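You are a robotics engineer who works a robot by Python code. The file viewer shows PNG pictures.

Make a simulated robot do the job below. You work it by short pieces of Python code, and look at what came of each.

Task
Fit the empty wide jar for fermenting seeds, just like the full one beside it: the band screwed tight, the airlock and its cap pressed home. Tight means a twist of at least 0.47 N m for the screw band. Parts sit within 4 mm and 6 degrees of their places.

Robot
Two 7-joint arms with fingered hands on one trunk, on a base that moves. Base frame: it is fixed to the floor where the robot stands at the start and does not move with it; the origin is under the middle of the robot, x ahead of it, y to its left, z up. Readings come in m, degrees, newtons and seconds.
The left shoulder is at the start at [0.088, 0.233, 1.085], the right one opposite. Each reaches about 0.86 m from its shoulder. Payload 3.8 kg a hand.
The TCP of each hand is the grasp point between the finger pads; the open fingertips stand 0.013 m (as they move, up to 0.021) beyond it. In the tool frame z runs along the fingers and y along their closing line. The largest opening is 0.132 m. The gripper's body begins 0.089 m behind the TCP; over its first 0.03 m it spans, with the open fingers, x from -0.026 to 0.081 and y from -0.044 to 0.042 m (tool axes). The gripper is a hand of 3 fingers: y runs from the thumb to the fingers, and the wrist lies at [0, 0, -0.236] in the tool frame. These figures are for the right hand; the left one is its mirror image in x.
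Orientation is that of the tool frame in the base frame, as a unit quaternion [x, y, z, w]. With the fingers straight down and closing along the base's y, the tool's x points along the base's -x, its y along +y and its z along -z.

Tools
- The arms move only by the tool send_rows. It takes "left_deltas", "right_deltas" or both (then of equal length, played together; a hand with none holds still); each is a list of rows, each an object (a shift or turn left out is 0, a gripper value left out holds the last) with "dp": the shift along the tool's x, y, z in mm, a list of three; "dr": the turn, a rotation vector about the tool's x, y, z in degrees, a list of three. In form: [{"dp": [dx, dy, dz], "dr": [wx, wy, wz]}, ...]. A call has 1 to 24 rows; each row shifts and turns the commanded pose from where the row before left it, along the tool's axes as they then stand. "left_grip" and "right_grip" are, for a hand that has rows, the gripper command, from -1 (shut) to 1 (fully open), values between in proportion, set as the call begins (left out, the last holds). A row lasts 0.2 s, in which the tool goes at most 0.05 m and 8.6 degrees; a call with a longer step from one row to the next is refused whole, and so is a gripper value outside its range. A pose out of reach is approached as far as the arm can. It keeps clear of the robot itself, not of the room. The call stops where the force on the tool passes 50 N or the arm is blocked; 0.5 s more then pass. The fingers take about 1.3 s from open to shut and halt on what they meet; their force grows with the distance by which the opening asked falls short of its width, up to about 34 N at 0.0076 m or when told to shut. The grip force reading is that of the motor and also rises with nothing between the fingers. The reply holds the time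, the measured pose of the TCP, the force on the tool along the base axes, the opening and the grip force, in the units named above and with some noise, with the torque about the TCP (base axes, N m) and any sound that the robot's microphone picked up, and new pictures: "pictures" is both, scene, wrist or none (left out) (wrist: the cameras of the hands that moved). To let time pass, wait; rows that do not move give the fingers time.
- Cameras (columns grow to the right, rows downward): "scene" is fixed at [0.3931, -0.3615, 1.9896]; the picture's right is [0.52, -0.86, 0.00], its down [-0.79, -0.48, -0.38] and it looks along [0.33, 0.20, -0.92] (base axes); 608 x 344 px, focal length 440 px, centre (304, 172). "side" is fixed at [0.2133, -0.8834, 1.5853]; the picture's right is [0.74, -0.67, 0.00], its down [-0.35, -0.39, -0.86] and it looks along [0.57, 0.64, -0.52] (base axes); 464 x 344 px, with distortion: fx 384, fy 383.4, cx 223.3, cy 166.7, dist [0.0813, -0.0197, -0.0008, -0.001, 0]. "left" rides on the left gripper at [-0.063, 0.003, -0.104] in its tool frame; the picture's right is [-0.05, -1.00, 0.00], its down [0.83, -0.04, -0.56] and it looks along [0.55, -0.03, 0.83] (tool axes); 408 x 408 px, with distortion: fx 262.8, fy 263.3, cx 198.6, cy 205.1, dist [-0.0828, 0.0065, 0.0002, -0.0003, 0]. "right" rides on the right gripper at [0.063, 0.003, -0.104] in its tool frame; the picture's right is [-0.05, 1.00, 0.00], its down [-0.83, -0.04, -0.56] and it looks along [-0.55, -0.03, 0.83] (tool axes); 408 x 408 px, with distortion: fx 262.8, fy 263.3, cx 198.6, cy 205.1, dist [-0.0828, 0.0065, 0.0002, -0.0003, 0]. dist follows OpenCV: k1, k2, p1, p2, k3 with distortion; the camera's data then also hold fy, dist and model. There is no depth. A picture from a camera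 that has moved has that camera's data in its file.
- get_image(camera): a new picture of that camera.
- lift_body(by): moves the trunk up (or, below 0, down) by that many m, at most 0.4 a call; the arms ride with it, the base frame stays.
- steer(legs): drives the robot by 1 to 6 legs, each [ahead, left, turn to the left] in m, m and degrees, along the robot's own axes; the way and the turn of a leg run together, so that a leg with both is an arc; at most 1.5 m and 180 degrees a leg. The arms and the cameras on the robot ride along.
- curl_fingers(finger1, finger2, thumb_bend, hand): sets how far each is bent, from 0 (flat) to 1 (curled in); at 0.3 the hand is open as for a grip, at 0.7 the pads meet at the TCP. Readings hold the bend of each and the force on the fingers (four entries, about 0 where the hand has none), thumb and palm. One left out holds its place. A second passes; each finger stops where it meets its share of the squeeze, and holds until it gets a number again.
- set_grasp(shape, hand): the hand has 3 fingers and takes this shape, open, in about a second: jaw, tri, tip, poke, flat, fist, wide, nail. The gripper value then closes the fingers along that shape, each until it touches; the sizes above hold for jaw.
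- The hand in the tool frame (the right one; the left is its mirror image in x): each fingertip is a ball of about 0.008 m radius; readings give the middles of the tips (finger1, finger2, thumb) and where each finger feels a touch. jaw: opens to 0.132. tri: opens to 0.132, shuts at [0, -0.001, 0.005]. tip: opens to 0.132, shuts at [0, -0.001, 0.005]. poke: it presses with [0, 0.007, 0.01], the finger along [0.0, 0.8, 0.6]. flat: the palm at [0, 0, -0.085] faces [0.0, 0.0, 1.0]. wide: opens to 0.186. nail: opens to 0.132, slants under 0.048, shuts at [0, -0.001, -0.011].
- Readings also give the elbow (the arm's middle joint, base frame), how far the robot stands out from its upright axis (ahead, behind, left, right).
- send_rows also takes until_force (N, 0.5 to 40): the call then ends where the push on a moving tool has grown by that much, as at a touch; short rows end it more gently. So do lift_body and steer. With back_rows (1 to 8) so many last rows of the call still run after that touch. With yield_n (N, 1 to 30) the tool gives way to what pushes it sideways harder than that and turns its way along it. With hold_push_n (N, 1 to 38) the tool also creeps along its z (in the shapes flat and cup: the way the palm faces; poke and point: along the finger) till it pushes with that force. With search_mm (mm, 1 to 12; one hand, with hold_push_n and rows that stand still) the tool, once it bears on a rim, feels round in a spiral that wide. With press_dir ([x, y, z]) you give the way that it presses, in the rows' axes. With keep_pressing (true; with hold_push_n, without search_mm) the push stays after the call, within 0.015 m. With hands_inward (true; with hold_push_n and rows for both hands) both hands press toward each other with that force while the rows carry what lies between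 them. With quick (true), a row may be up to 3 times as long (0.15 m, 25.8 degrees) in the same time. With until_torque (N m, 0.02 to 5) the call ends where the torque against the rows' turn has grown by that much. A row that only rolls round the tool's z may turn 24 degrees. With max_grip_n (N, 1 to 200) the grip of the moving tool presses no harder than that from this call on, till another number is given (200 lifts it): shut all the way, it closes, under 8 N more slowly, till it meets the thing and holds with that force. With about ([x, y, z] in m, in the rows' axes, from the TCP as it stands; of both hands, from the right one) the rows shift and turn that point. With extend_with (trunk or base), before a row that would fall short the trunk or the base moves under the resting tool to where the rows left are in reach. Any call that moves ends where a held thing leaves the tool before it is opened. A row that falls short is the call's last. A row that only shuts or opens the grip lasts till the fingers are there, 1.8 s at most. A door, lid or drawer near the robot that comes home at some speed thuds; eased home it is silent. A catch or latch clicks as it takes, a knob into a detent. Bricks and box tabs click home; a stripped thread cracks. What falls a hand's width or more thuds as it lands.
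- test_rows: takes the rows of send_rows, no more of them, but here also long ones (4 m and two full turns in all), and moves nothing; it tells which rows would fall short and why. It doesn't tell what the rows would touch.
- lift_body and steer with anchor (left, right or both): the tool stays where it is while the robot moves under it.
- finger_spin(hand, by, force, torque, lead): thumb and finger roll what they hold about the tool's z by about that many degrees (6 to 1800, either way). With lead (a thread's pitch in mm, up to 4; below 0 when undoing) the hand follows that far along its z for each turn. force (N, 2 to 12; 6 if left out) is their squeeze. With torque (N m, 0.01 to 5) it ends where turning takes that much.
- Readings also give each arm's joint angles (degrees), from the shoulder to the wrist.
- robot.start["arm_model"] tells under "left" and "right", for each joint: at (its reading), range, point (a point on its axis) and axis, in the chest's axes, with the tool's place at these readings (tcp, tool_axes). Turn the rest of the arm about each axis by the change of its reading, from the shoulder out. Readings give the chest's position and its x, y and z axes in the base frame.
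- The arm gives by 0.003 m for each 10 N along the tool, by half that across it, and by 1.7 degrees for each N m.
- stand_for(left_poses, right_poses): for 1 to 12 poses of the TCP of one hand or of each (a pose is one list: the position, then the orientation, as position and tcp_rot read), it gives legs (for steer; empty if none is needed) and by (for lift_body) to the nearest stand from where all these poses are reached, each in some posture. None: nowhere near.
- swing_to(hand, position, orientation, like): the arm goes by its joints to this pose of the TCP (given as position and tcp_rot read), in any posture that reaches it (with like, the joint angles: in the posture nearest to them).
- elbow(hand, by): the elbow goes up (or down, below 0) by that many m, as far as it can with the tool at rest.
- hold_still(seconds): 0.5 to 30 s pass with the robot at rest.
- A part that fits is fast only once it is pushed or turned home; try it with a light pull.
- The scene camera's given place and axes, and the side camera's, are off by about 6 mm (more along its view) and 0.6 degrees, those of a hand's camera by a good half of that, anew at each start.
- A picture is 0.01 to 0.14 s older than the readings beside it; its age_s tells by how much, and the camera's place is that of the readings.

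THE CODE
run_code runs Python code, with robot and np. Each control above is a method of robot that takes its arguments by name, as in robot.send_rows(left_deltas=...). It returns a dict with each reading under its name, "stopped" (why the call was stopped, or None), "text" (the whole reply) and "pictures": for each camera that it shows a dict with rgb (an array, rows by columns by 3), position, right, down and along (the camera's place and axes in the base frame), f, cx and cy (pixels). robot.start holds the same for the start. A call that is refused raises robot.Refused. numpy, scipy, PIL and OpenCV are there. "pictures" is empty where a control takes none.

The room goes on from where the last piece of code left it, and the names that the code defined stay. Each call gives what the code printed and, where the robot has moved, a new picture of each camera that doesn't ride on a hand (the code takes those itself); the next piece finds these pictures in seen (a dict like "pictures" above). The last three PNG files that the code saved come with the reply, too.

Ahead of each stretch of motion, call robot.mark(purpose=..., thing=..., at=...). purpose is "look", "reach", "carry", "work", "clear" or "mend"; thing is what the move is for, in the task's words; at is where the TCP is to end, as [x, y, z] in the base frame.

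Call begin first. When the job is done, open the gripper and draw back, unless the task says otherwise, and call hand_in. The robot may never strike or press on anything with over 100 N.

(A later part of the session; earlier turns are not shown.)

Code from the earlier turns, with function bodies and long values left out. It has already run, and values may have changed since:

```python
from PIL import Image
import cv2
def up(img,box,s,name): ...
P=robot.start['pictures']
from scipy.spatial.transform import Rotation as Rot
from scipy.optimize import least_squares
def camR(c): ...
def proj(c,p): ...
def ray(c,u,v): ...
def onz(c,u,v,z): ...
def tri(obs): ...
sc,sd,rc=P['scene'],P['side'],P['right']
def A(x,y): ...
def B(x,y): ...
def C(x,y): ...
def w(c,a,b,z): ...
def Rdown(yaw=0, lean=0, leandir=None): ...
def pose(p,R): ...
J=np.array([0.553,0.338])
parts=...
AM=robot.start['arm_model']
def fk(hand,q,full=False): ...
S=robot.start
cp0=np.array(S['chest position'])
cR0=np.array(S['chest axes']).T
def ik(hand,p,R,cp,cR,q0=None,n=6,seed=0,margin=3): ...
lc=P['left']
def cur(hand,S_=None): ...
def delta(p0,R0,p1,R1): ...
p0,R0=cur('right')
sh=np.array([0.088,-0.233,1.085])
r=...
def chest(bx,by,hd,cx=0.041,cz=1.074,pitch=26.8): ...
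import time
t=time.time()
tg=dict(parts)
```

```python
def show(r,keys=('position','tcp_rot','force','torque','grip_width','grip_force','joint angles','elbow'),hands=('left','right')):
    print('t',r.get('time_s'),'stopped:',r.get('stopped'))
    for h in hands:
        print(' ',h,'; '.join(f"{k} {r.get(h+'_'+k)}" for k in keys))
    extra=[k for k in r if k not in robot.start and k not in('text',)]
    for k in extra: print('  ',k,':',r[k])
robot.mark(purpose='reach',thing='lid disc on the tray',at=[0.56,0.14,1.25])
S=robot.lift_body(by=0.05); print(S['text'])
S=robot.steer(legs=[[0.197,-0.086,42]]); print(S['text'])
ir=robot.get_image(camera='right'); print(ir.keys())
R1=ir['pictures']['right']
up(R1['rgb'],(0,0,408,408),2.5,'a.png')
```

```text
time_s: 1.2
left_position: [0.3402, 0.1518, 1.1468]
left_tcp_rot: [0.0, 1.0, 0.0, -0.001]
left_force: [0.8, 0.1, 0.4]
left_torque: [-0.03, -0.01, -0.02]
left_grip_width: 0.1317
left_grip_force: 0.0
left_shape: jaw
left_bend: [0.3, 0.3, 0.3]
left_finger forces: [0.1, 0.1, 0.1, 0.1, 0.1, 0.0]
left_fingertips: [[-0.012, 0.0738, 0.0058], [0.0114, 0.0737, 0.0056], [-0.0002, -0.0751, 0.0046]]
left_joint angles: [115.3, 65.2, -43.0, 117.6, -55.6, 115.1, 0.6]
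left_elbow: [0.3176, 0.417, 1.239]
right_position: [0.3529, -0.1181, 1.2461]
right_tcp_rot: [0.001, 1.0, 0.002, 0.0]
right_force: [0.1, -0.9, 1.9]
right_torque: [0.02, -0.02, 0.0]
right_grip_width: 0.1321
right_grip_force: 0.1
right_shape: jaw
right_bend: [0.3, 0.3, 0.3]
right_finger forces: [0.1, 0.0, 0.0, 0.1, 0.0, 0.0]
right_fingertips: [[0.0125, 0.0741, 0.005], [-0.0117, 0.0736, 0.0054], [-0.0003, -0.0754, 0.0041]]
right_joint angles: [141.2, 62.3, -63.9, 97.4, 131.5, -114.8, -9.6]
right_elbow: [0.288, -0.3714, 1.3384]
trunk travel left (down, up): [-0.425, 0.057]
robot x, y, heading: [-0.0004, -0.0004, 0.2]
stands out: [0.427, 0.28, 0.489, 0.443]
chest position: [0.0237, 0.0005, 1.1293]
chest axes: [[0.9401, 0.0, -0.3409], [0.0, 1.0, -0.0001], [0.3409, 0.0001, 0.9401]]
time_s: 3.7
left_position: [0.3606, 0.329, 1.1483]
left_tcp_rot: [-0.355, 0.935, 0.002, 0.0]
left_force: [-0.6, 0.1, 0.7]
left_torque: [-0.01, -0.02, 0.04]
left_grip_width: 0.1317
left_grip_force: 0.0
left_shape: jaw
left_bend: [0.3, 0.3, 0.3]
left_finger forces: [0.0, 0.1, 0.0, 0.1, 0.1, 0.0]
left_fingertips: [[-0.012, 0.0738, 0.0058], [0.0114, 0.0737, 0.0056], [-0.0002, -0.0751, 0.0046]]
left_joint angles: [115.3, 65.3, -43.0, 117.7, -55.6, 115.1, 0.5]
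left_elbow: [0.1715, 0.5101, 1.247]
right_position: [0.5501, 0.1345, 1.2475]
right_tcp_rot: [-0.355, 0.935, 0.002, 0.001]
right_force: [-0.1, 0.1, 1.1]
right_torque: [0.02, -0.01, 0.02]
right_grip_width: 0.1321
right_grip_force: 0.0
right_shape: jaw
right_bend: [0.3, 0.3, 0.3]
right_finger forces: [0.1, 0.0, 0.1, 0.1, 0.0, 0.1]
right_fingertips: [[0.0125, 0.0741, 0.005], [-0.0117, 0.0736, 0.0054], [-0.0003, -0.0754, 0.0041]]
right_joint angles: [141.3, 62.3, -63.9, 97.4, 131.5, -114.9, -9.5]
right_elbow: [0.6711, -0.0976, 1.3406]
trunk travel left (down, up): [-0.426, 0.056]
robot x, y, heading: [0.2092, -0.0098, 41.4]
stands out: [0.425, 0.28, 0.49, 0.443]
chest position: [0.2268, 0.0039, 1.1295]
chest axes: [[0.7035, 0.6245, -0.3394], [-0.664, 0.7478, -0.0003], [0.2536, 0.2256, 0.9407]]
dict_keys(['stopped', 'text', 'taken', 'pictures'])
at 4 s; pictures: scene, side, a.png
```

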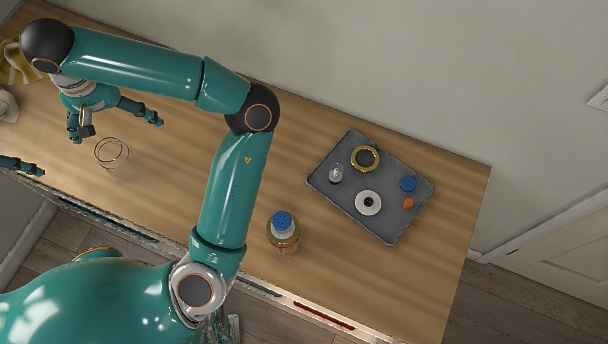

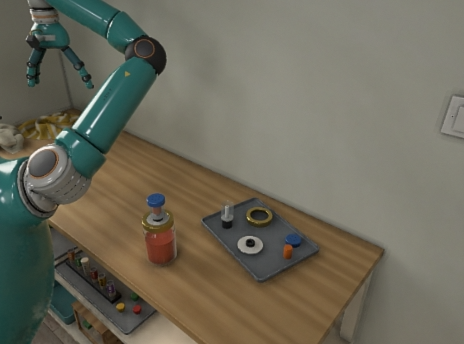

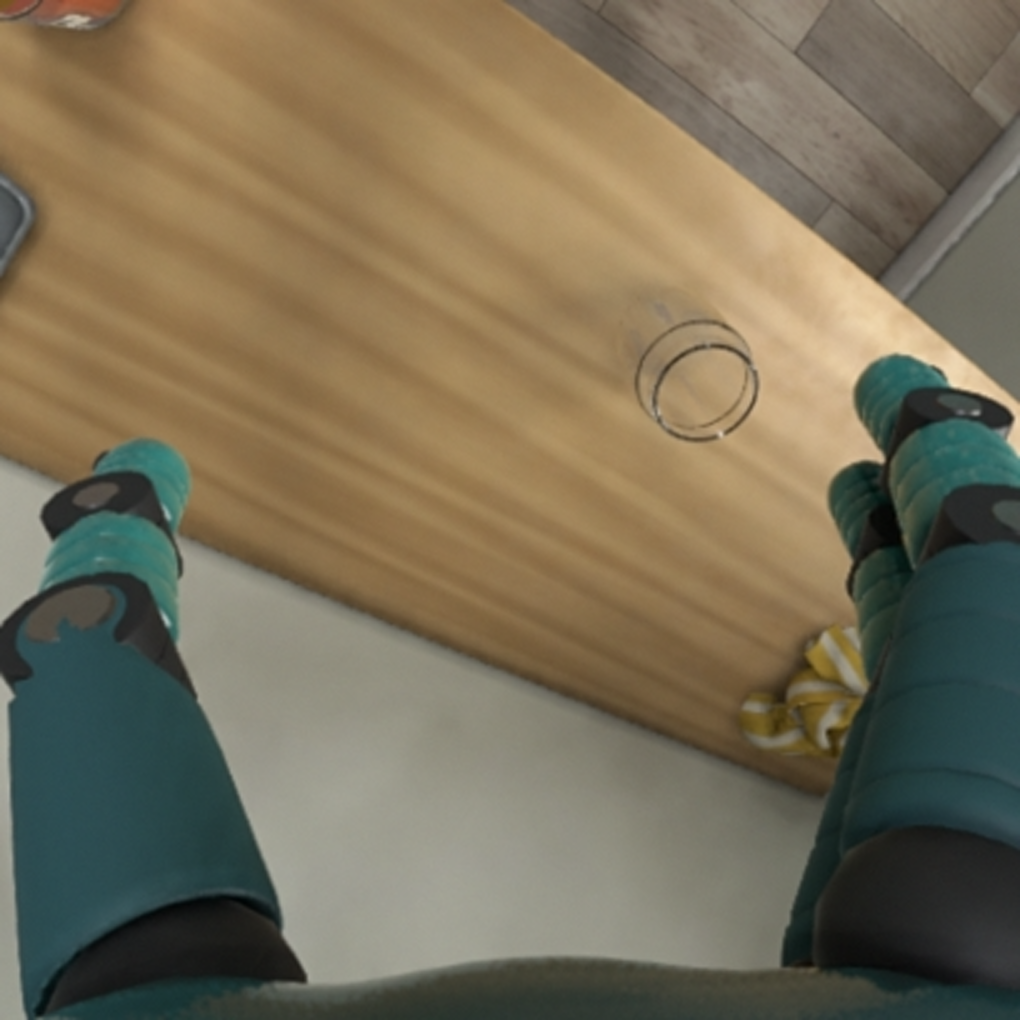

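```python
from scipy.spatial.transform import Slerp, RotationSpline
from scipy.interpolate import CubicSpline, PchipInterpolator
def curve(p0,R0,wps,vmax=0.044,wmax=7.8):
    ps=[np.array(p0,float)]+[np.array(w[0],float) for w in wps]
    Rs=[R0]+[w[1] for w in wps]
    L=[0]
    for i in range(1,len(ps)):
        L.append(L[-1]+max(np.linalg.norm(ps[i]-ps[i-1])/vmax,np.degrees((Rs[i-1].inv()*Rs[i]).magnitude())/wmax,1e-3))
    L=np.array(L); fp=PchipInterpolator(L,np.array(ps)); fr=Slerp(L,Rot.concatenate(Rs))
    s=np.linspace(0,L[-1],600); P_=fp(s); RR=fr(s)
    d=np.maximum(np.linalg.norm(np.diff(P_,axis=0),axis=1)/vmax,np.degrees((RR[:-1].inv()*RR[1:]).magnitude())/wmax)
    c=np.r_[0,np.cumsum(d+1e-12)]
    return fp,fr,s,c
def ease(n):
    w=np.ones(n)
    if n>=6: w[0]=.35;w[1]=.75;w[-1]=.25;w[-2]=.6
    elif n>=3: w[0]=.6;w[-1]=.5
    return w
def nrows(c,nmin=1):
    n=nmin
    while ease(n).sum()<c[-1]: n+=1
    return n
def mkrows(p0,R0,cv,n):
    fp,fr,s,c=cv
    u=np.cumsum(ease(n));u=u/u[-1]*c[-1]
    ss=np.clip(np.interp(u,c,s),0,s[-1]); rows=[];p,R=np.array(p0,float),R0
    for x in ss:
        p1,R1_=fp(x),fr(x); rows.append(delta(p,R,p1,R1_)); p,R=p1,R1_
    return rows
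def plan(right=None,left=None,nmin=1,vmax=0.044,wmax=7.8):
    cvs={}
    for h,w_ in (('right',right),('left',left)):
        if w_: 
            p,R=cur(h); cvs[h]=(p,R,curve(p,R,w_,vmax,wmax))
    n=max(nrows(v[2][3],nmin) for v in cvs.values())
    return {h+'_deltas':mkrows(*v,n) for h,v in cvs.items()}
def gval(wd): return float(np.clip(wd/0.132*2-1,-1,1))
def send(**kw):
    global S
    r=robot.send_rows(**kw); S=r; return r
def pic(cam):
    return robot.get_image(camera=cam)['pictures'][cam]
print(tri([(sc,108.2,149.5),(R1,706/2.5,392/2.5)]))
aL=-35; dL=np.array([np.cos(np.radians(aL)),np.sin(np.radians(aL))])
Lview=([*(J-0.118*dL),0.99],Rdown(aL,90))
pl=plan(right=[([0.76,-0.08,1.13],Rdown(10)),([0.815,-0.314,0.93],Rdown(-15))],left=[Lview])
print(len(pl['right_deltas']))
print(robot.test_rows(**pl)['text'])
cp=np.array(S['chest position']);cR=np.array(S['chest axes']).T
print(ik('left',*Lview,cp,cR,S['left_joint angles']), ik('left',[*J,0.86],Rdown(aL,75),cp,cR,S['left_joint angles']))
```

```text
(array([0.5326, 0.2386, 1.0883]), [2.3, 2.3])
17
every row is in reach
left fingertips at the last pose, as now bent (base frame): [[0.504, 0.464, 1.002], [0.504, 0.463, 0.978], [0.418, 0.342, 0.99]]
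right fingertips at the last pose, as now bent (base frame): [[0.824, -0.239, 0.925], [0.847, -0.246, 0.925], [0.797, -0.386, 0.926]]
(np.float64(0.00029504945062256484), array([  27.4069,   39.5298,    6.9125,  110.5273,  -62.0328,   63.6975, -150.1221])) (np.float64(3.972923076822424e-05), array([  42.8981,   49.629 ,  -34.3316,  103.7366,  -67.6422,   35.9971, -153.4538]))
at 4 s; pictures: scene, side
```

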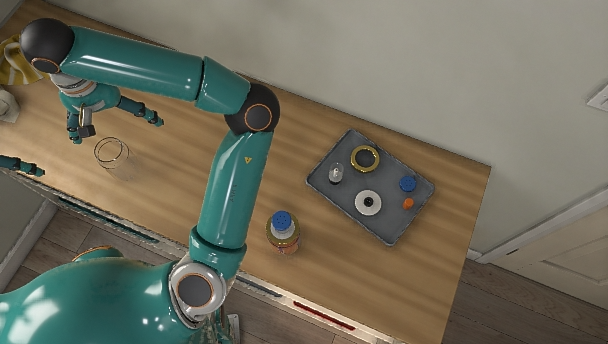

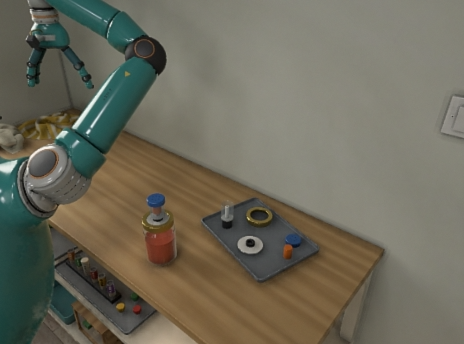

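```python
print(onz(R1,706/2.5,392/2.5,0.935))
robot.mark(purpose='reach',thing='lid disc on the tray (left hand to the empty jar)',at=[0.815,-0.314,0.93])
r=send(**pl,right_grip=gval(0.075)); show(r)
R2=pic('right'); L2=pic('left')
up(R2['rgb'],(0,0,408,408),2.5,'a.png'); up(L2['rgb'],(0,0,408,408),2.5,'b.png')
print(S['right_fingertips'],S['chest position'])
```

```text
[0.5534 0.3215 0.935 ]
t 7.6 stopped: None
  left position [0.4583, 0.4069, 0.991]; tcp_rot [0.212, 0.673, -0.214, 0.676]; force [-0.2, 0.5, -0.7]; torque [0.0, 0.04, -0.01]; grip_width 0.1317; grip_force 0.0; joint angles [27.2, 49.4, -0.4, 110.7, -52.0, 54.6, -156.4]; elbow [-0.0014, 0.4367, 0.9099]
  right position [0.8182, -0.3143, 0.9305]; tcp_rot [0.131, 0.991, 0.002, 0.001]; force [-0.3, 1.0, -0.4]; torque [-0.01, -0.02, -0.02]; grip_width 0.074; grip_force 0.0; joint angles [113.4, 135.8, -106.8, 101.9, 101.4, -80.7, -46.5]; elbow [0.5474, -0.4296, 1.2097]
   left joints allow a turn about the tool's z of : [20.0, -360.0]
   right joints allow a turn about the tool's z of : [220.0, -120.0]
[[0.0126, 0.0451, 0.0052], [-0.012, 0.0455, 0.0042], [0.0005, -0.0463, 0.0042]] [0.227, 0.0051, 1.1284]
at 8 s; pictures: scene, side, a.png, b.png
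```

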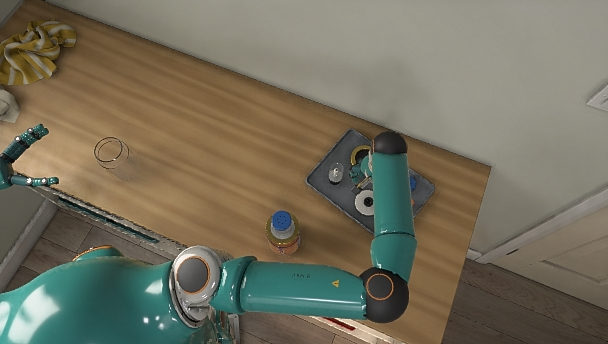

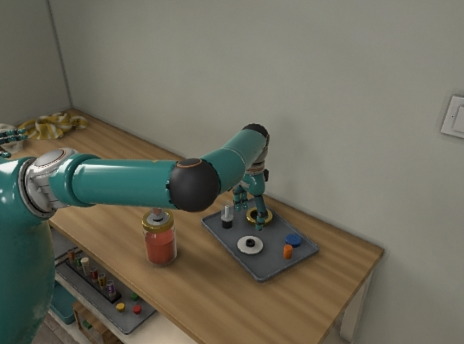

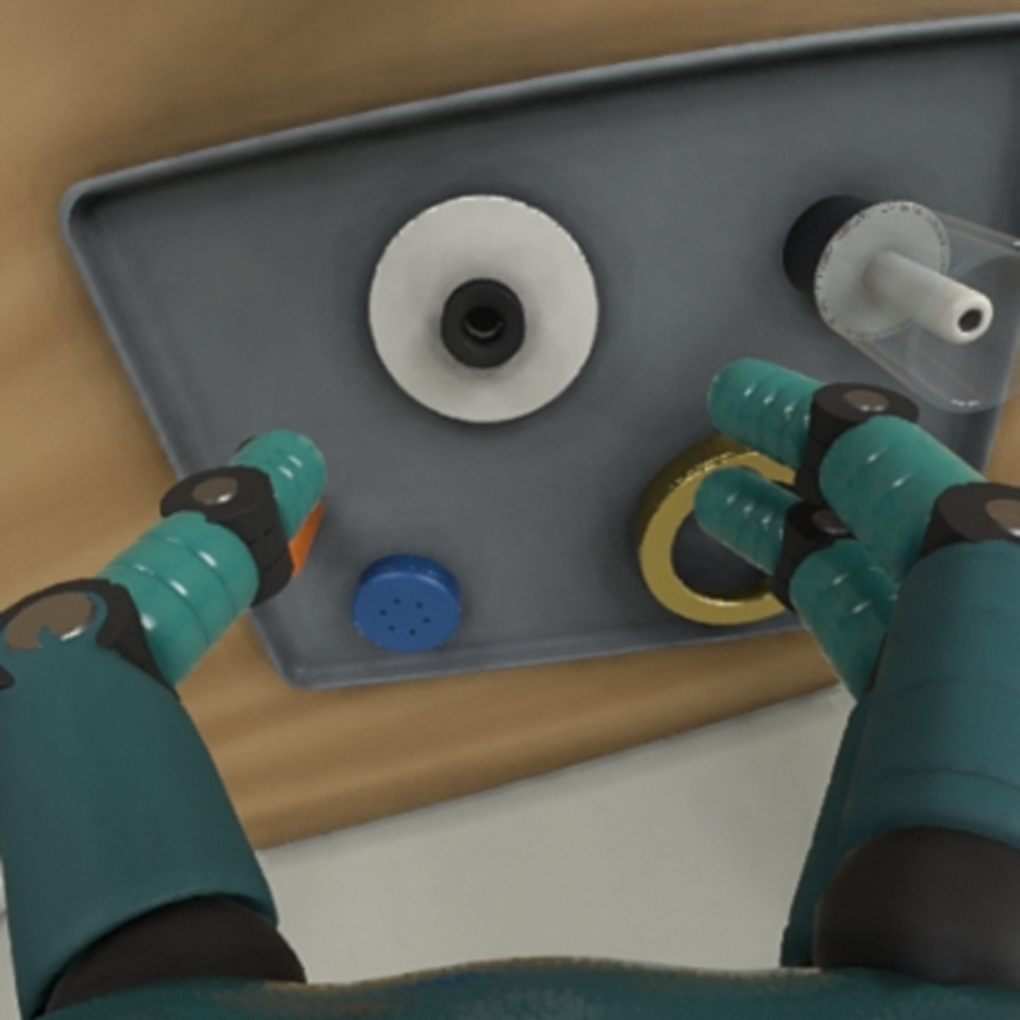

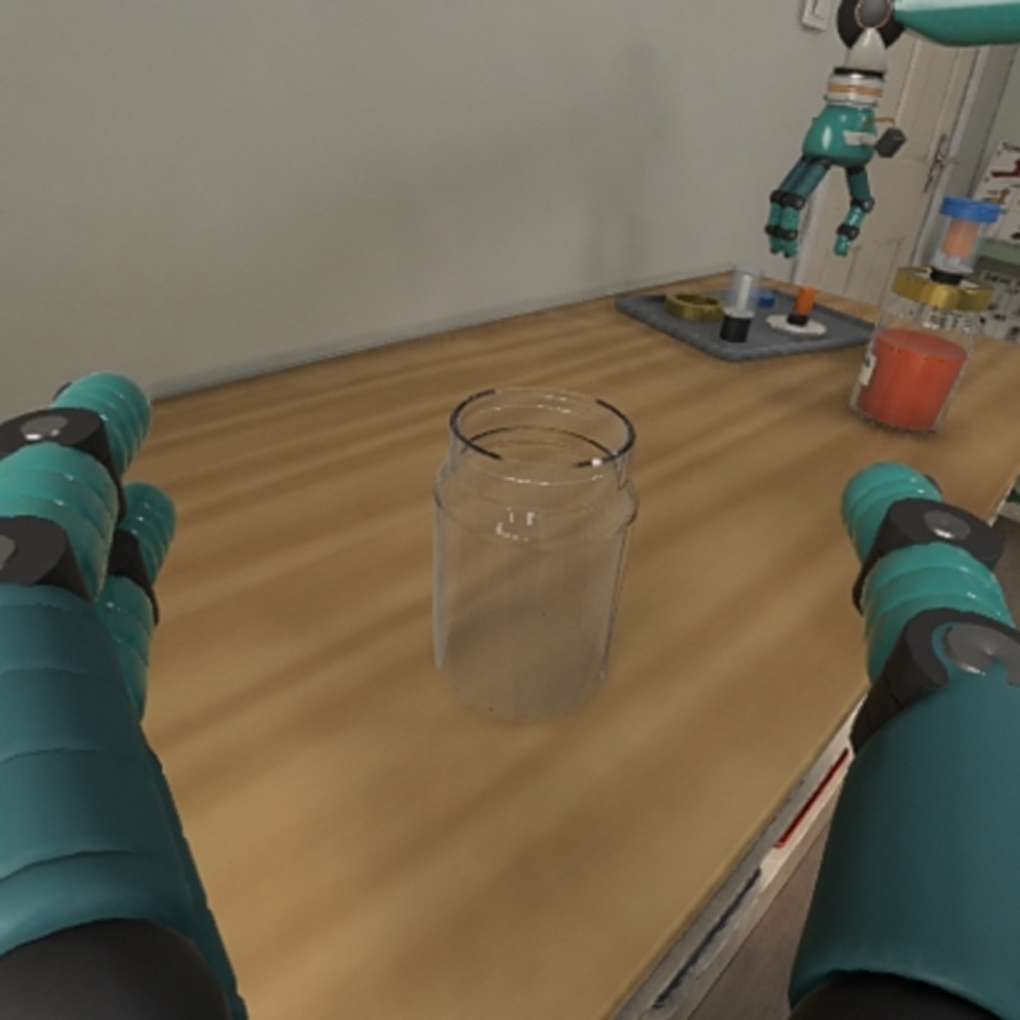

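```python
def picn(cam,n=4,verbose=False):
    cs=[pic(cam) for _ in range(n)]
    c=dict(cs[0]); c['rgb']=np.mean([x['rgb'].astype(float) for x in cs],0).round().astype(np.uint8)
    for k in ('position','right','down','along'):
        a=np.array([x[k] for x in cs]); c[k]=a.mean(0)
        if verbose: print(k,a.std(0))
    c['name']=cam
    return c
R2=picn('right',6,True); L2=picn('left',6,True)
for c_,n_ in ((sc,'scene'),(sd,'side'),(rc,'right'),(R1,'right')): c_['name']=n_
up(R2['rgb'],(135,65,255,185),8,'a.png'); up(L2['rgb'],(160,140,270,300),7,'b.png'); up(L2['rgb'],(240,65,408,185),7,'c.png')
```

```text
position [0. 0. 0.]
right [0. 0. 0.]
down [0. 0. 0.]
along [0. 0. 0.]
position [0. 0. 0.]
right [0. 0. 0.]
down [0. 0. 0.]
along [0. 0. 0.]
at 8 s; pictures: a.png, b.png, c.png
```

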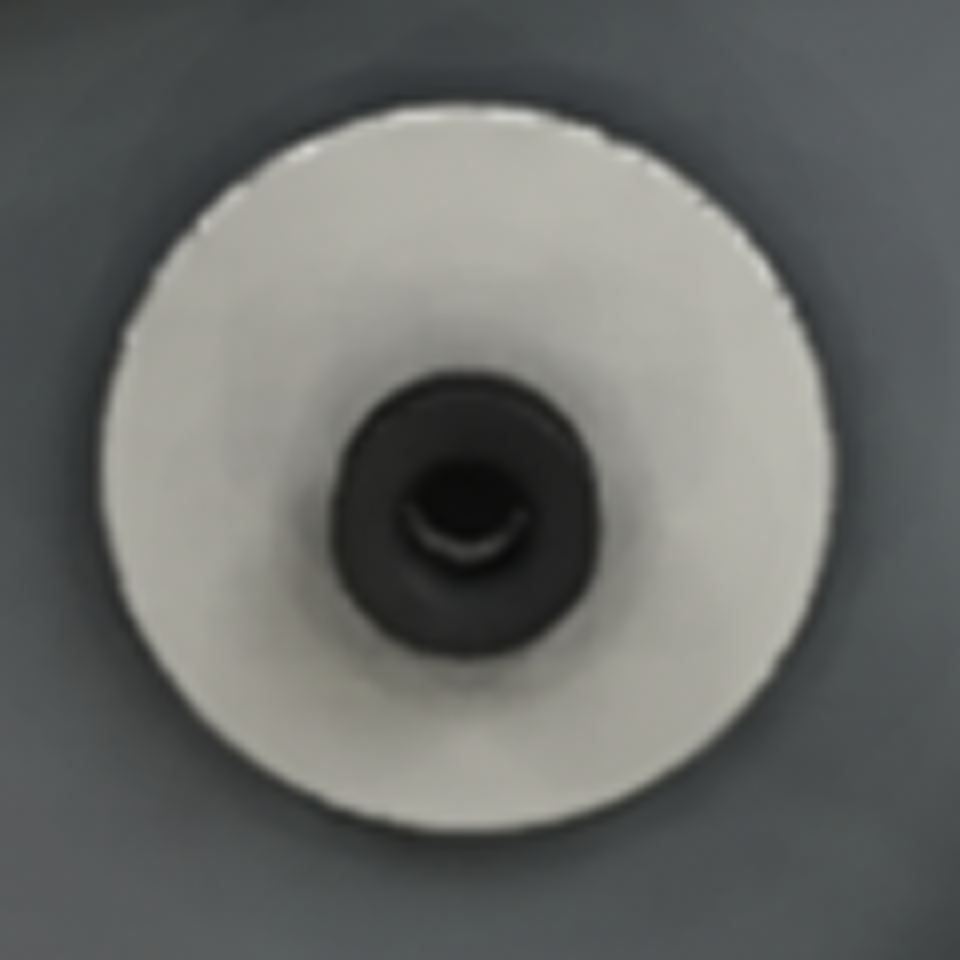

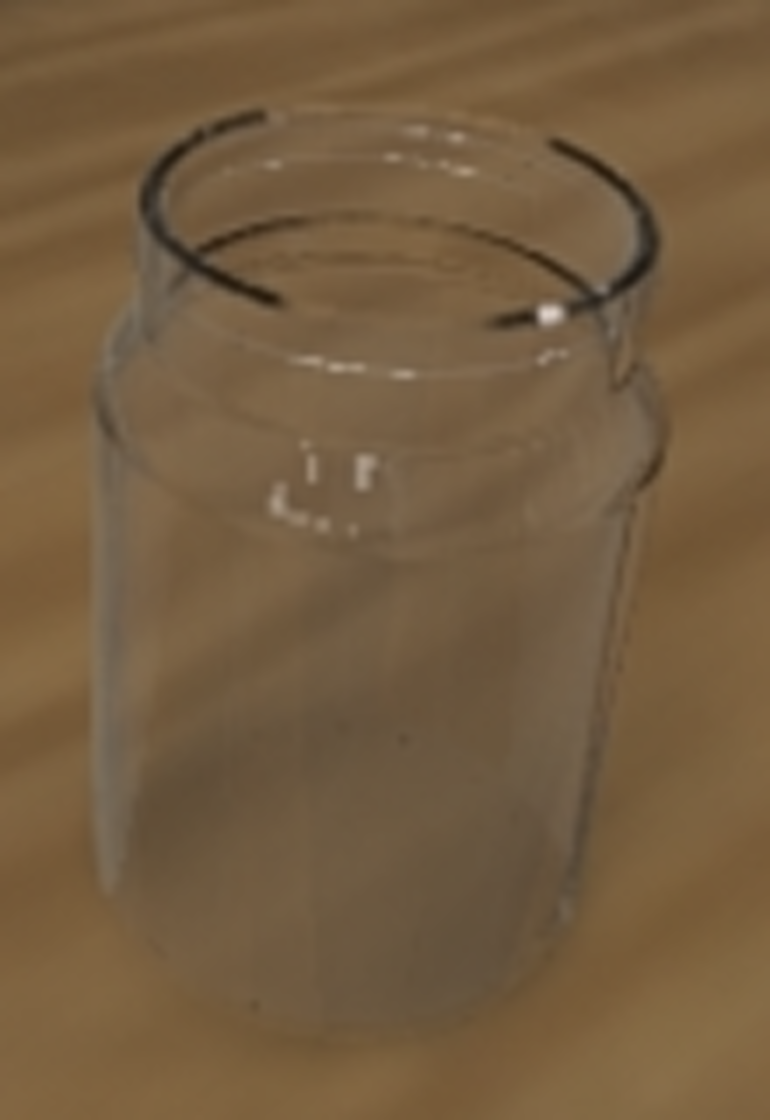

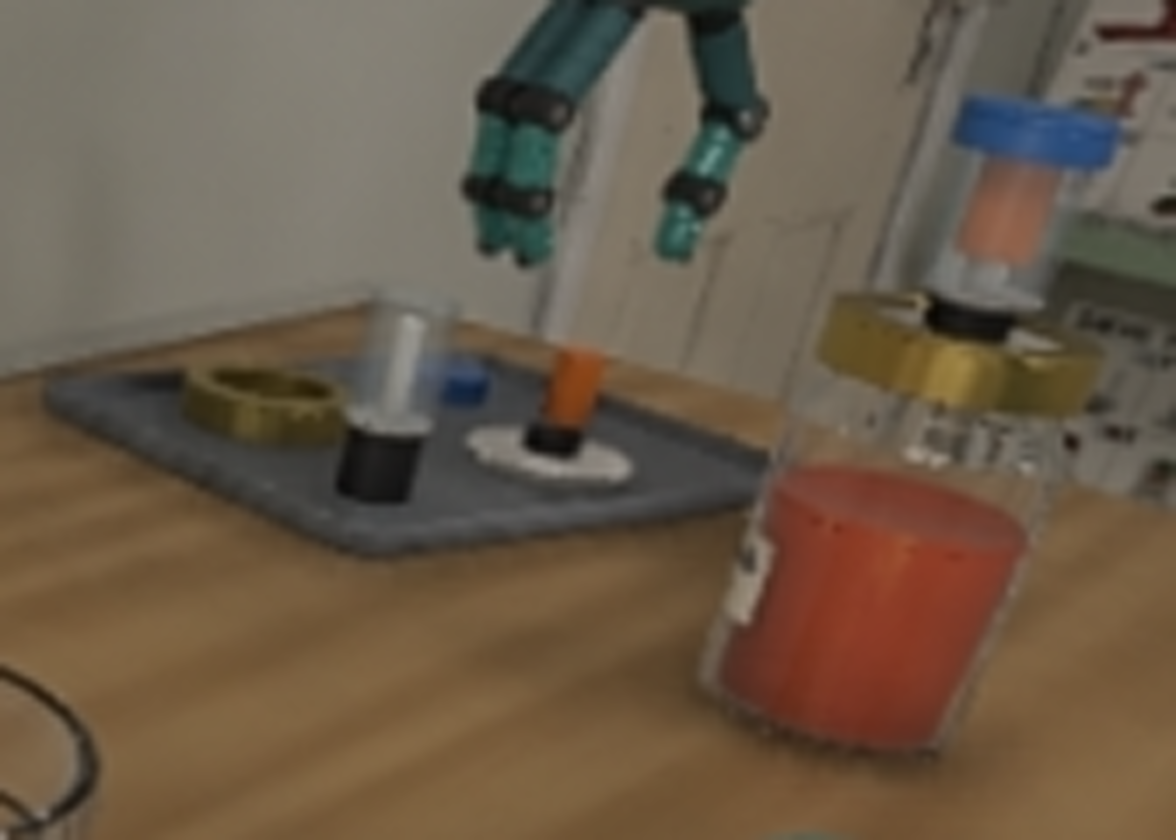

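```python
OFF={k:np.zeros(6) for k in ('scene','side','left','right')}
def corr(c,o=None):
    o=OFF[c['name']] if o is None else o
    M=camR(c); U,_,Vt=np.linalg.svd(M); M=U@Vt
    d=dict(c); d['position']=np.array(c['position'])+o[:3]@M
    M2=Rot.from_rotvec(o[3:]).as_matrix().T@M
    d['right'],d['down'],d['along']=M2
    return d
TH=np.linspace(0,2*np.pi,72,endpoint=False)
def circ(c,r,R=None):
    q=r*np.stack([np.cos(TH),np.sin(TH),0*TH],1)
    return np.array(c)+(q if R is None else R.apply(q))
def crop(c,x0,y0,s): return lambda x,y,sg=0.4:(c,x0+x/s,y0+y/s,sg)
A=crop(sc,250,110,6);B=crop(sd,130,180,6);C=crop(rc,80,180,7)
Ra=crop(R2,135,65,8);Rf=crop(R2,0,0,2.5);Lb=crop(L2,160,140,7);Lc=crop(L2,240,65,7);R1f=crop(R1,0,0,2.5)
FE={
'fullcap':(0.022,[A(189,659),B(157,108),C(636,650),Lc(1040,108,.7)]),
'grommet':(0.013,[A(712,547),B(722,370),C(360,672),Ra(466.5,527,.3),Lc(554,428,.6)]),
'disc':(0.037,[A(709,555),B(722,388),C(363,655),Ra(468,469,.3),Lc(549,453)]),
'band':(0.04,[A(690,288),B(777,203),C(578,847,.6),Lc(265,382,.7)]),
'cap':(0.022,[A(948,438),B(980,351),C(251,836),Rf(404.5,616.3)]),
'float':(0.012,[A(955,552),B(949,404),C(138,793,.6),Lc(582,352,.6)]),
'tube':(0.005,[A(518,358),B(583,158),Rf(970,319),Lc(410,315,.6),C(648,815,.7)]),
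'airfloor':(0.019,[A(515,398,.6),B(583,226,.6),Rf(881.5,270.5),Lc(388,420,.6)]),
'fullband':(0.04,[A(197,707,.7),B(167,231,.6),C(655,447,.8)]),
'corner':(0,[(sc,982/2,333/2,.7),(sd,1152/3,748/3,.7),Lc(368,300,.8)]),
'rim':(0.036,[(sc,108.2,149.5,.3),R1f(706,392),Lb(399.5,217.5,.3),(sd,60.8,157,1.0)]),
}
TIPS=[(Lc(675,243,.7),None),(Lc(532,246,.7),None),(Lc(493,236,.8),None)]
pR,RR_=cur('right'); ft=pR+RR_.apply(np.array(S['right_fingertips']))
KNOWN=[(Lc(675,243,.7),ft[2]),(Lc(532,246,.7),ft[0]),(Lc(493,236,.8),ft[1])]
X3={k:tri([o[:3] for o in v[1]])[0] for k,v in FE.items()}
def bb(c,p,r):
    if r==0: return proj(c,p)[0]
    q=proj(c,circ(p,r)); return (q.min(0)+q.max(0))/2
def BA(verbose=True):
    ks=list(FE); cams=list(OFF)
    for k in ks:
        if k not in X3: X3[k]=tri([(corr(o[0]),o[1],o[2]) for o in FE[k][1]])[0]
    def res(x,det=False):
        of={k:x[6*i:6*i+6] for i,k in enumerate(cams)}; out=[];cache={}
        def cc(c):
            if id(c) not in cache: cache[id(c)]=corr(c,of[c['name']])
            return cache[id(c)]
        for k in cams:
            sp,sr=(0.004,0.007) if k in('scene','side') else (0.0022,0.004)
            out+=list(of[k]/np.array([sp,sp,sp*1.5,sr,sr,sr]))
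        for i,k in enumerate(ks):
            p=x[24+3*i:27+3*i]; l=[]
            for c,u,v,sg in FE[k][1]:
                e=bb(cc(c),p,FE[k][0])-[u,v]; out+=list(e/sg); l.append(e.round(1).tolist())
            if det: print(k,p,l)
        for (c,u,v,sg),p in KNOWN:
            e=proj(cc(c),p)[0]-[u,v]; out+=list(e/sg)
            if det: print('known',e.round(1))
        return np.array(out)
    x0=np.r_[np.concatenate([OFF[k] for k in cams]),np.concatenate([X3[k] for k in ks])]
    s=least_squares(res,x0,x_scale=0.003,loss='soft_l1',f_scale=2)
    for i,k in enumerate(cams): OFF[k]=s.x[6*i:6*i+6]
    for i,k in enumerate(ks): X3[k]=s.x[24+3*i:27+3*i]
    if verbose:
        res(s.x,True)
        for k in cams: print(k,OFF[k][:3]*1000,np.degrees(OFF[k][3:]))
        sig=np.sqrt(np.diag(np.linalg.inv(s.jac.T@s.jac)))
        print({k:(sig[24+3*i:27+3*i]*1000).round(1).tolist() for i,k in enumerate(ks)})
BA()
def overlay(c,box,s,name,curves=(),balls=(),gain=1):
    x0,y0,x1,y1=box
    im=cv2.resize(np.ascontiguousarray(c['rgb'][y0:y1,x0:x1]),None,fx=s,fy=s,interpolation=cv2.INTER_CUBIC)
    if gain!=1: im=(255*(im/255.)**(1/gain)).astype(np.uint8)
    cc=corr(c); cols=[(255,0,0),(0,255,0),(0,255,255),(255,0,255),(255,255,0)]
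    curves=list(curves)
    for p,r_ in balls:
        d=np.array(p)-cc['position']; d/=np.linalg.norm(d)
        curves.append(circ(p,r_,Rot.align_vectors([d],[[0,0,1]])[0]))
    for i,q in enumerate(curves):
        for u,v in proj(cc,q):
            cv2.circle(im,(int((u-x0)*s),int((v-y0)*s)),1,cols[i%5],-1)
    Image.fromarray(im).save(name)
overlay(R2,(60,60,408,280),3.5,'a.png',[circ(X3['disc'],.037),circ(X3['grommet'],.013),circ(X3['band'],.042),circ(X3['cap'],.022),circ(X3['airfloor'],.019)],[(p,.008) for p in ft])
pL,RL_=cur('left'); ftl=pL+RL_.apply(np.array(S['left_fingertips']))
overlay(L2,(0,120,408,300),3,'b.png',[circ(X3['rim'],.036),circ([*X3['rim'][:2],.805],.042)],[(p,.008) for p in ftl])
```

```text
fullcap [ 0.6112 -0.1767  1.016 ] [[-0.1, -0.2], [-0.2, 0.0], [-0.2, 0.0], [-0.1, 0.3]]
grommet [ 0.8155 -0.319   0.8426] [[-0.2, 0.1], [0.0, 0.0], [-0.0, 0.3], [-0.0, 0.0], [-0.1, 0.4]]
disc [ 0.8156 -0.3191  0.8331] [[-0.1, 0.0], [-0.0, -0.2], [0.3, -0.3], [-0.1, 0.0], [-0.1, -0.1]]
band [ 0.925  -0.2498  0.8435] [[-0.0, -0.3], [-0.0, 0.5], [0.3, 0.2], [0.5, -0.3]]
cap [ 0.9207 -0.3884  0.8393] [[0.3, 0.1], [0.1, -0.0], [-0.3, 0.6], [0.2, -0.3]]
float [ 0.8647 -0.414   0.8575] [[0.1, 0.0], [-0.0, -0.0], [0.2, -0.1], [0.0, -0.0]]
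tube [ 0.8282 -0.2071  0.8978] [[0.1, 0.4], [0.1, -0.0], [0.1, 0.1], [0.1, 0.5], [-0.1, -0.4]]
airfloor [ 0.8288 -0.2072  0.8565] [[-0.4, -0.6], [0.2, -0.4], [-0.1, -0.1], [-0.2, -0.3]]
fullband [ 0.6102 -0.1772  0.9506] [[-0.4, -0.0], [0.0, 0.3], [-0.1, 0.4]]
corner [ 1.1015 -0.57    0.8152] [[-0.2, -0.2], [0.2, -0.1], [0.4, 0.2]]
rim [0.5543 0.3167 0.9478] [[0.1, 0.1], [0.1, -0.1], [-0.1, -0.0], [-0.3, -0.2]]
known [-0.1 -0.3]
known [0.4 0.1]
known [ 0.2 -0.7]
scene [-1.0005  0.1697 12.6389] [-0.2274  0.38   -0.0331]
side [-1.4009 -0.8031 -4.115 ] [ 0.1138 -0.2045 -0.1393]
left [-1.4192 -3.2465 -1.2591] [0.4    0.1987 0.0816]
right [-0.9738 -0.2819 -3.4978] [-0.3888 -0.0394 -0.1733]
{'fullcap': [1.2, 1.5, 1.4], 'grommet': [1.3, 1.6, 1.7], 'disc': [1.3, 1.6, 1.6], 'band': [2.0, 1.9, 2.1], 'cap': [1.8, 1.8, 2.0], 'float': [1.7, 1.8, 1.9], 'tube': [1.4, 1.7, 1.6], 'airfloor': [1.4, 1.7, 1.9], 'fullband': [1.7, 1.8, 2.4], 'corner': [3.1, 2.7, 3.2], 'rim': [1.7, 1.5, 2.0]}
at 8 s; pictures: a.png, b.png
```

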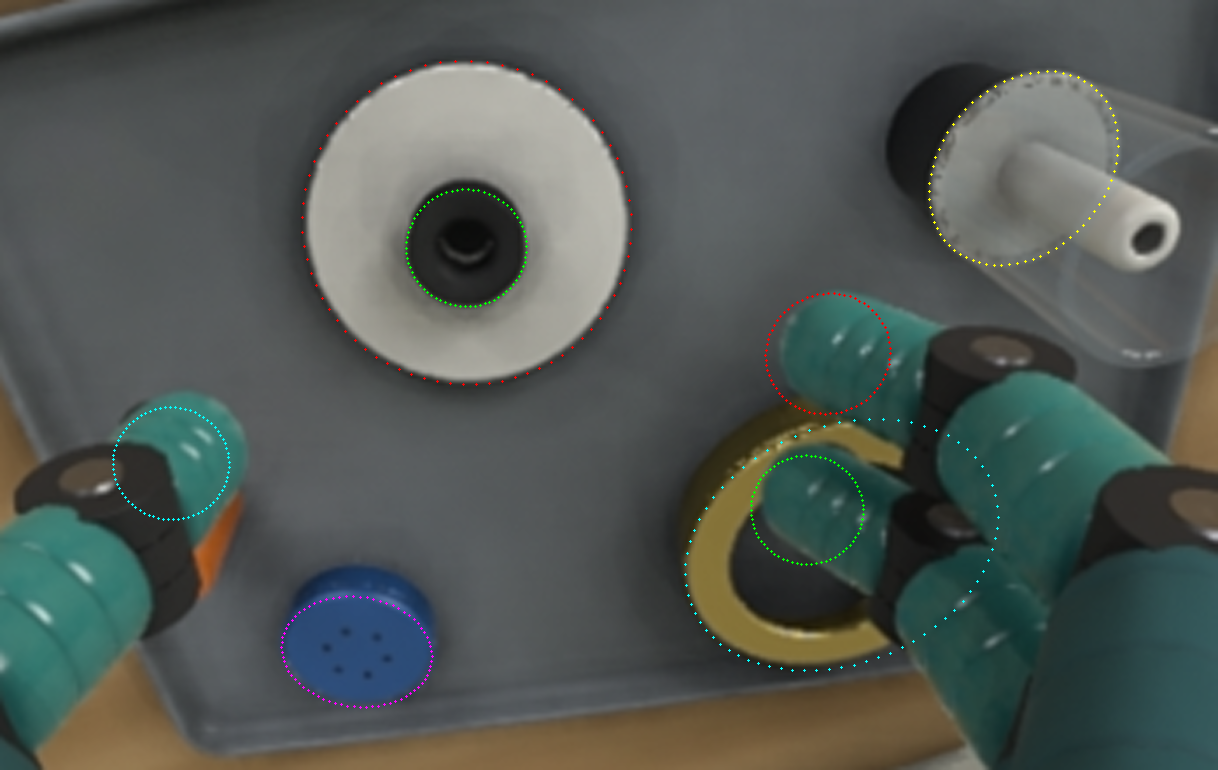

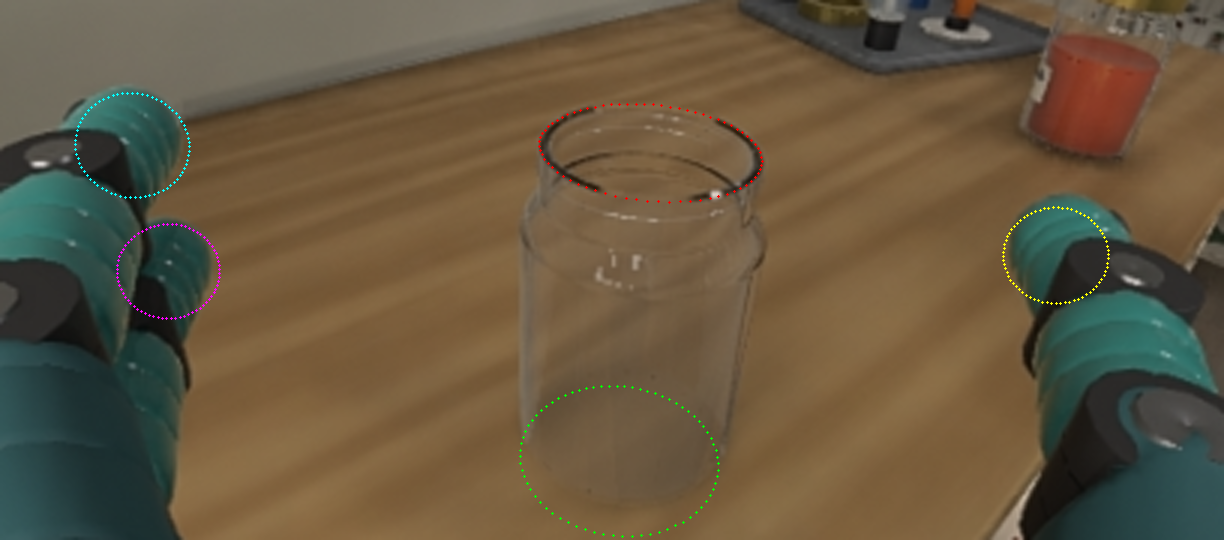

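```python
def addtip(c,p,du,dv,sg=1.3):
    u,v=proj(corr(c),p)[0]; KNOWN.append(((c,u+du,v+dv,sg),p))
addtip(R2,ft[2],16/3.5,-14/3.5);addtip(R2,ft[0],13/3.5,-3/3.5);addtip(R2,ft[1],10/3.5,-12/3.5)
addtip(L2,ftl[0],-3,-2);addtip(L2,ftl[1],-3,-1.7);addtip(L2,ftl[2],2.3,-4.3)
BA()
```

```text
fullcap [ 0.6118 -0.1786  1.0159] [[-0.0, -0.2], [-0.1, -0.0], [-0.1, -0.1], [-0.1, -0.1]]
grommet [ 0.8157 -0.3212  0.8428] [[-0.1, 0.2], [0.0, 0.1], [-0.1, 0.3], [0.0, 0.0], [0.1, 0.3]]
disc [ 0.8158 -0.3213  0.8332] [[-0.1, 0.1], [-0.0, -0.1], [0.2, -0.3], [-0.0, 0.0], [0.0, -0.2]]
band [ 0.9253 -0.2518  0.8434] [[-0.0, -0.3], [-0.0, 0.5], [0.2, 0.4], [0.6, -0.2]]
cap [ 0.9209 -0.3904  0.8398] [[0.3, 0.1], [0.1, -0.1], [-0.4, 0.7], [0.2, -0.3]]
float [ 0.8649 -0.416   0.8578] [[0.1, 0.0], [-0.0, -0.0], [0.1, -0.1], [0.1, -0.0]]
tube [ 0.8285 -0.2087  0.898 ] [[-0.1, 0.3], [0.0, -0.1], [0.0, 0.1], [0.2, 0.4], [-0.0, -0.3]]
airfloor [ 0.8289 -0.2088  0.8565] [[-0.6, -0.6], [0.1, -0.4], [-0.1, -0.1], [-0.1, -0.2]]
fullband [ 0.6106 -0.1792  0.9508] [[-0.3, 0.0], [0.1, 0.2], [-0.0, 0.4]]
corner [ 1.1011 -0.5721  0.8163] [[-0.2, -0.2], [0.2, -0.1], [0.4, 0.3]]
rim [0.5555 0.3154 0.946 ] [[0.2, 0.1], [0.2, -0.4], [-0.1, -0.1], [-0.2, -0.1]]
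known [-0.3 -0.2]
known [0.1 0.1]
known [-0.  -0.7]
known [-0.8  1.3]
known [-0.3 -1.4]
known [0.3 1.3]
known [ 0.1 -0.8]
known [ 0.5 -0.1]
known [-0.1  2. ]
scene [-0.4211  0.2309 13.1157] [-0.2551  0.4469 -0.0099]
side [-0.9577 -0.8837 -4.2245] [ 0.073  -0.1519 -0.1752]
left [-1.4731 -1.8107  0.9197] [0.5897 0.2586 0.1627]
right [-2.5598  1.3159 -3.9016] [-0.2335 -0.1172 -0.3321]
{'fullcap': [0.9, 0.7, 1.0], 'grommet': [0.7, 0.5, 1.5], 'disc': [0.6, 0.5, 1.3], 'band': [1.5, 1.0, 1.8], 'cap': [1.3, 0.8, 1.7], 'float': [1.3, 1.0, 1.6], 'tube': [0.8, 0.8, 1.2], 'airfloor': [0.8, 0.9, 1.6], 'fullband': [1.5, 1.2, 2.2], 'corner': [2.8, 1.8, 3.0], 'rim': [0.7, 0.8, 0.7]}
at 8 s; pictures: none, as the robot has not moved
```

```python
def tcp_for(c,R,yoff): return np.array(c)-R.apply([0,yoff,0])
Rg=Rdown(-15)
pg=tcp_for([0.8157,-0.3212,0.851],Rg,0.0012)
robot.mark(purpose='reach',thing='lid disc (by its grommet)',at=[*pg[:2],0.846])
r=send(**plan(right=[(pg+[0,0,0.035],Rg),(pg,Rg)],nmin=6),right_grip=gval(0.042)); show(r,hands=('right',)); print(S['right_fingertips'])
R3=picn('right',2)
def tips(h='right'):
    p,R=cur(h); return p+R.apply(np.array(S[h+'_fingertips']))
overlay(R3,(80,80,330,330),4,'a.png',[circ(X3['disc'],.0365),circ(X3['grommet'],.013)],[(p,.008) for p in tips()])
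```

```text
t 9.3 stopped: None
  right position [0.8139, -0.3208, 0.8505]; tcp_rot [0.13, 0.992, -0.002, -0.002]; force [-0.3, 0.1, 0.0]; torque [0.02, -0.01, -0.02]; grip_width 0.0428; grip_force 0.1; joint angles [113.8, 132.1, -122.7, 100.9, 99.7, -65.8, -46.8]; elbow [0.5621, -0.4232, 1.2053]
   right joints allow a turn about the tool's z of : [220.0, -120.0]
[[0.0123, 0.0292, 0.0054], [-0.0124, 0.029, 0.005], [0.0006, -0.0301, 0.0042]]
at 9 s; pictures: scene, side, a.png
```

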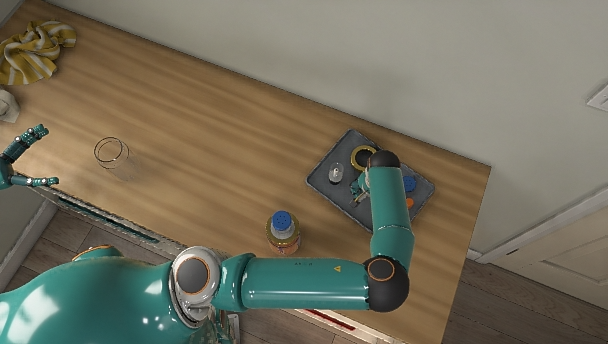

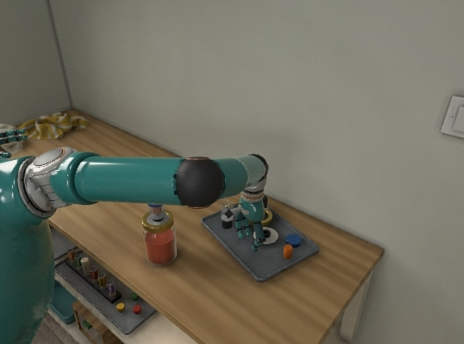

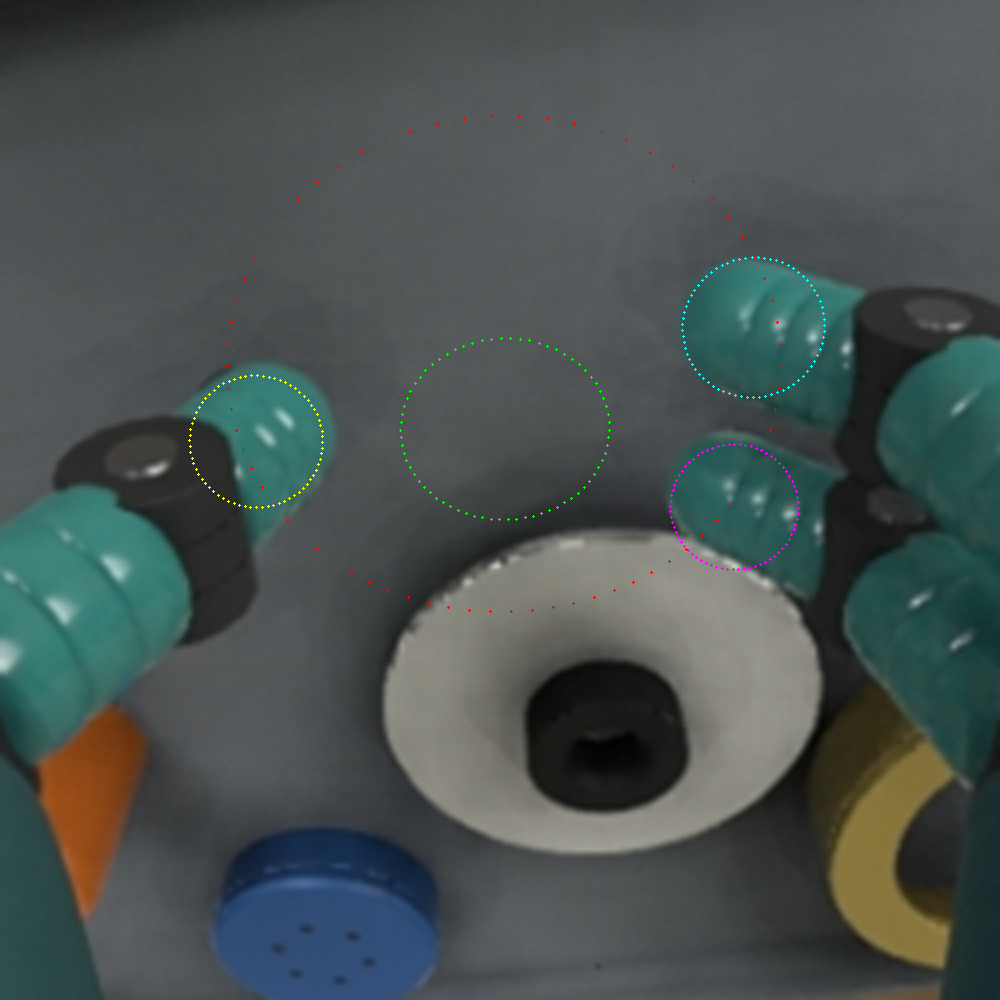

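```python
print(S['text'])
R3=picn('right',2); L3=picn('left',2); sd3=picn('side',2); sc3=picn('scene',2)
up(R3['rgb'],(0,0,408,408),2.5,'a.png'); up(L3['rgb'],(270,90,380,160),10,'b.png'); up(sd3['rgb'],(200,185,320,285),9,'c.png')
```

```text
time_s: 9.3
left_position: [0.4583, 0.4069, 0.9907]
left_tcp_rot: [0.211, 0.674, -0.213, 0.675]
left_force: [0.5, -0.1, 0.7]
left_torque: [-0.01, 0.01, 0.03]
left_grip_width: 0.1317
left_grip_force: 0.2
left_shape: jaw
left_bend: [0.3, 0.3, 0.3]
left_finger forces: [0.0, 0.0, 0.0, 0.1, 0.2, 0.0]
left_fingertips: [[-0.012, 0.0738, 0.0058], [0.0114, 0.0737, 0.0056], [-0.0002, -0.0751, 0.0046]]
left_joint angles: [26.9, 49.2, -0.6, 110.4, -52.1, 54.7, -156.7]
left_elbow: [-0.0034, 0.4327, 0.9106]
right_position: [0.8139, -0.3208, 0.8505]
right_tcp_rot: [0.13, 0.992, -0.002, -0.002]
right_force: [-0.3, 0.1, 0.0]
right_torque: [0.02, -0.01, -0.02]
right_grip_width: 0.0428
right_grip_force: 0.1
right_shape: jaw
right_bend: [0.57, 0.57, 0.57]
right_finger forces: [0.0, 0.0, 0.0, 0.0, 0.0, 0.1]
right_fingertips: [[0.0123, 0.0292, 0.0054], [-0.0124, 0.029, 0.005], [0.0006, -0.0301, 0.0042]]
right_joint angles: [113.8, 132.1, -122.7, 100.9, 99.7, -65.8, -46.8]
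right_elbow: [0.5621, -0.4232, 1.2053]
right joints allow a turn about the tool's z of: [220.0, -120.0]
trunk travel left (down, up): [-0.426, 0.056]
robot x, y, heading: [0.2097, -0.0096, 41.4]
stands out: [0.545, 0.28, 0.551, 0.681]
chest position: [0.2259, 0.0042, 1.1301]
chest axes: [[0.7035, 0.6252, -0.3379], [-0.6643, 0.7475, 0.0], [0.2526, 0.2245, 0.9412]]
at 9 s; pictures: a.png, b.png, c.png
```

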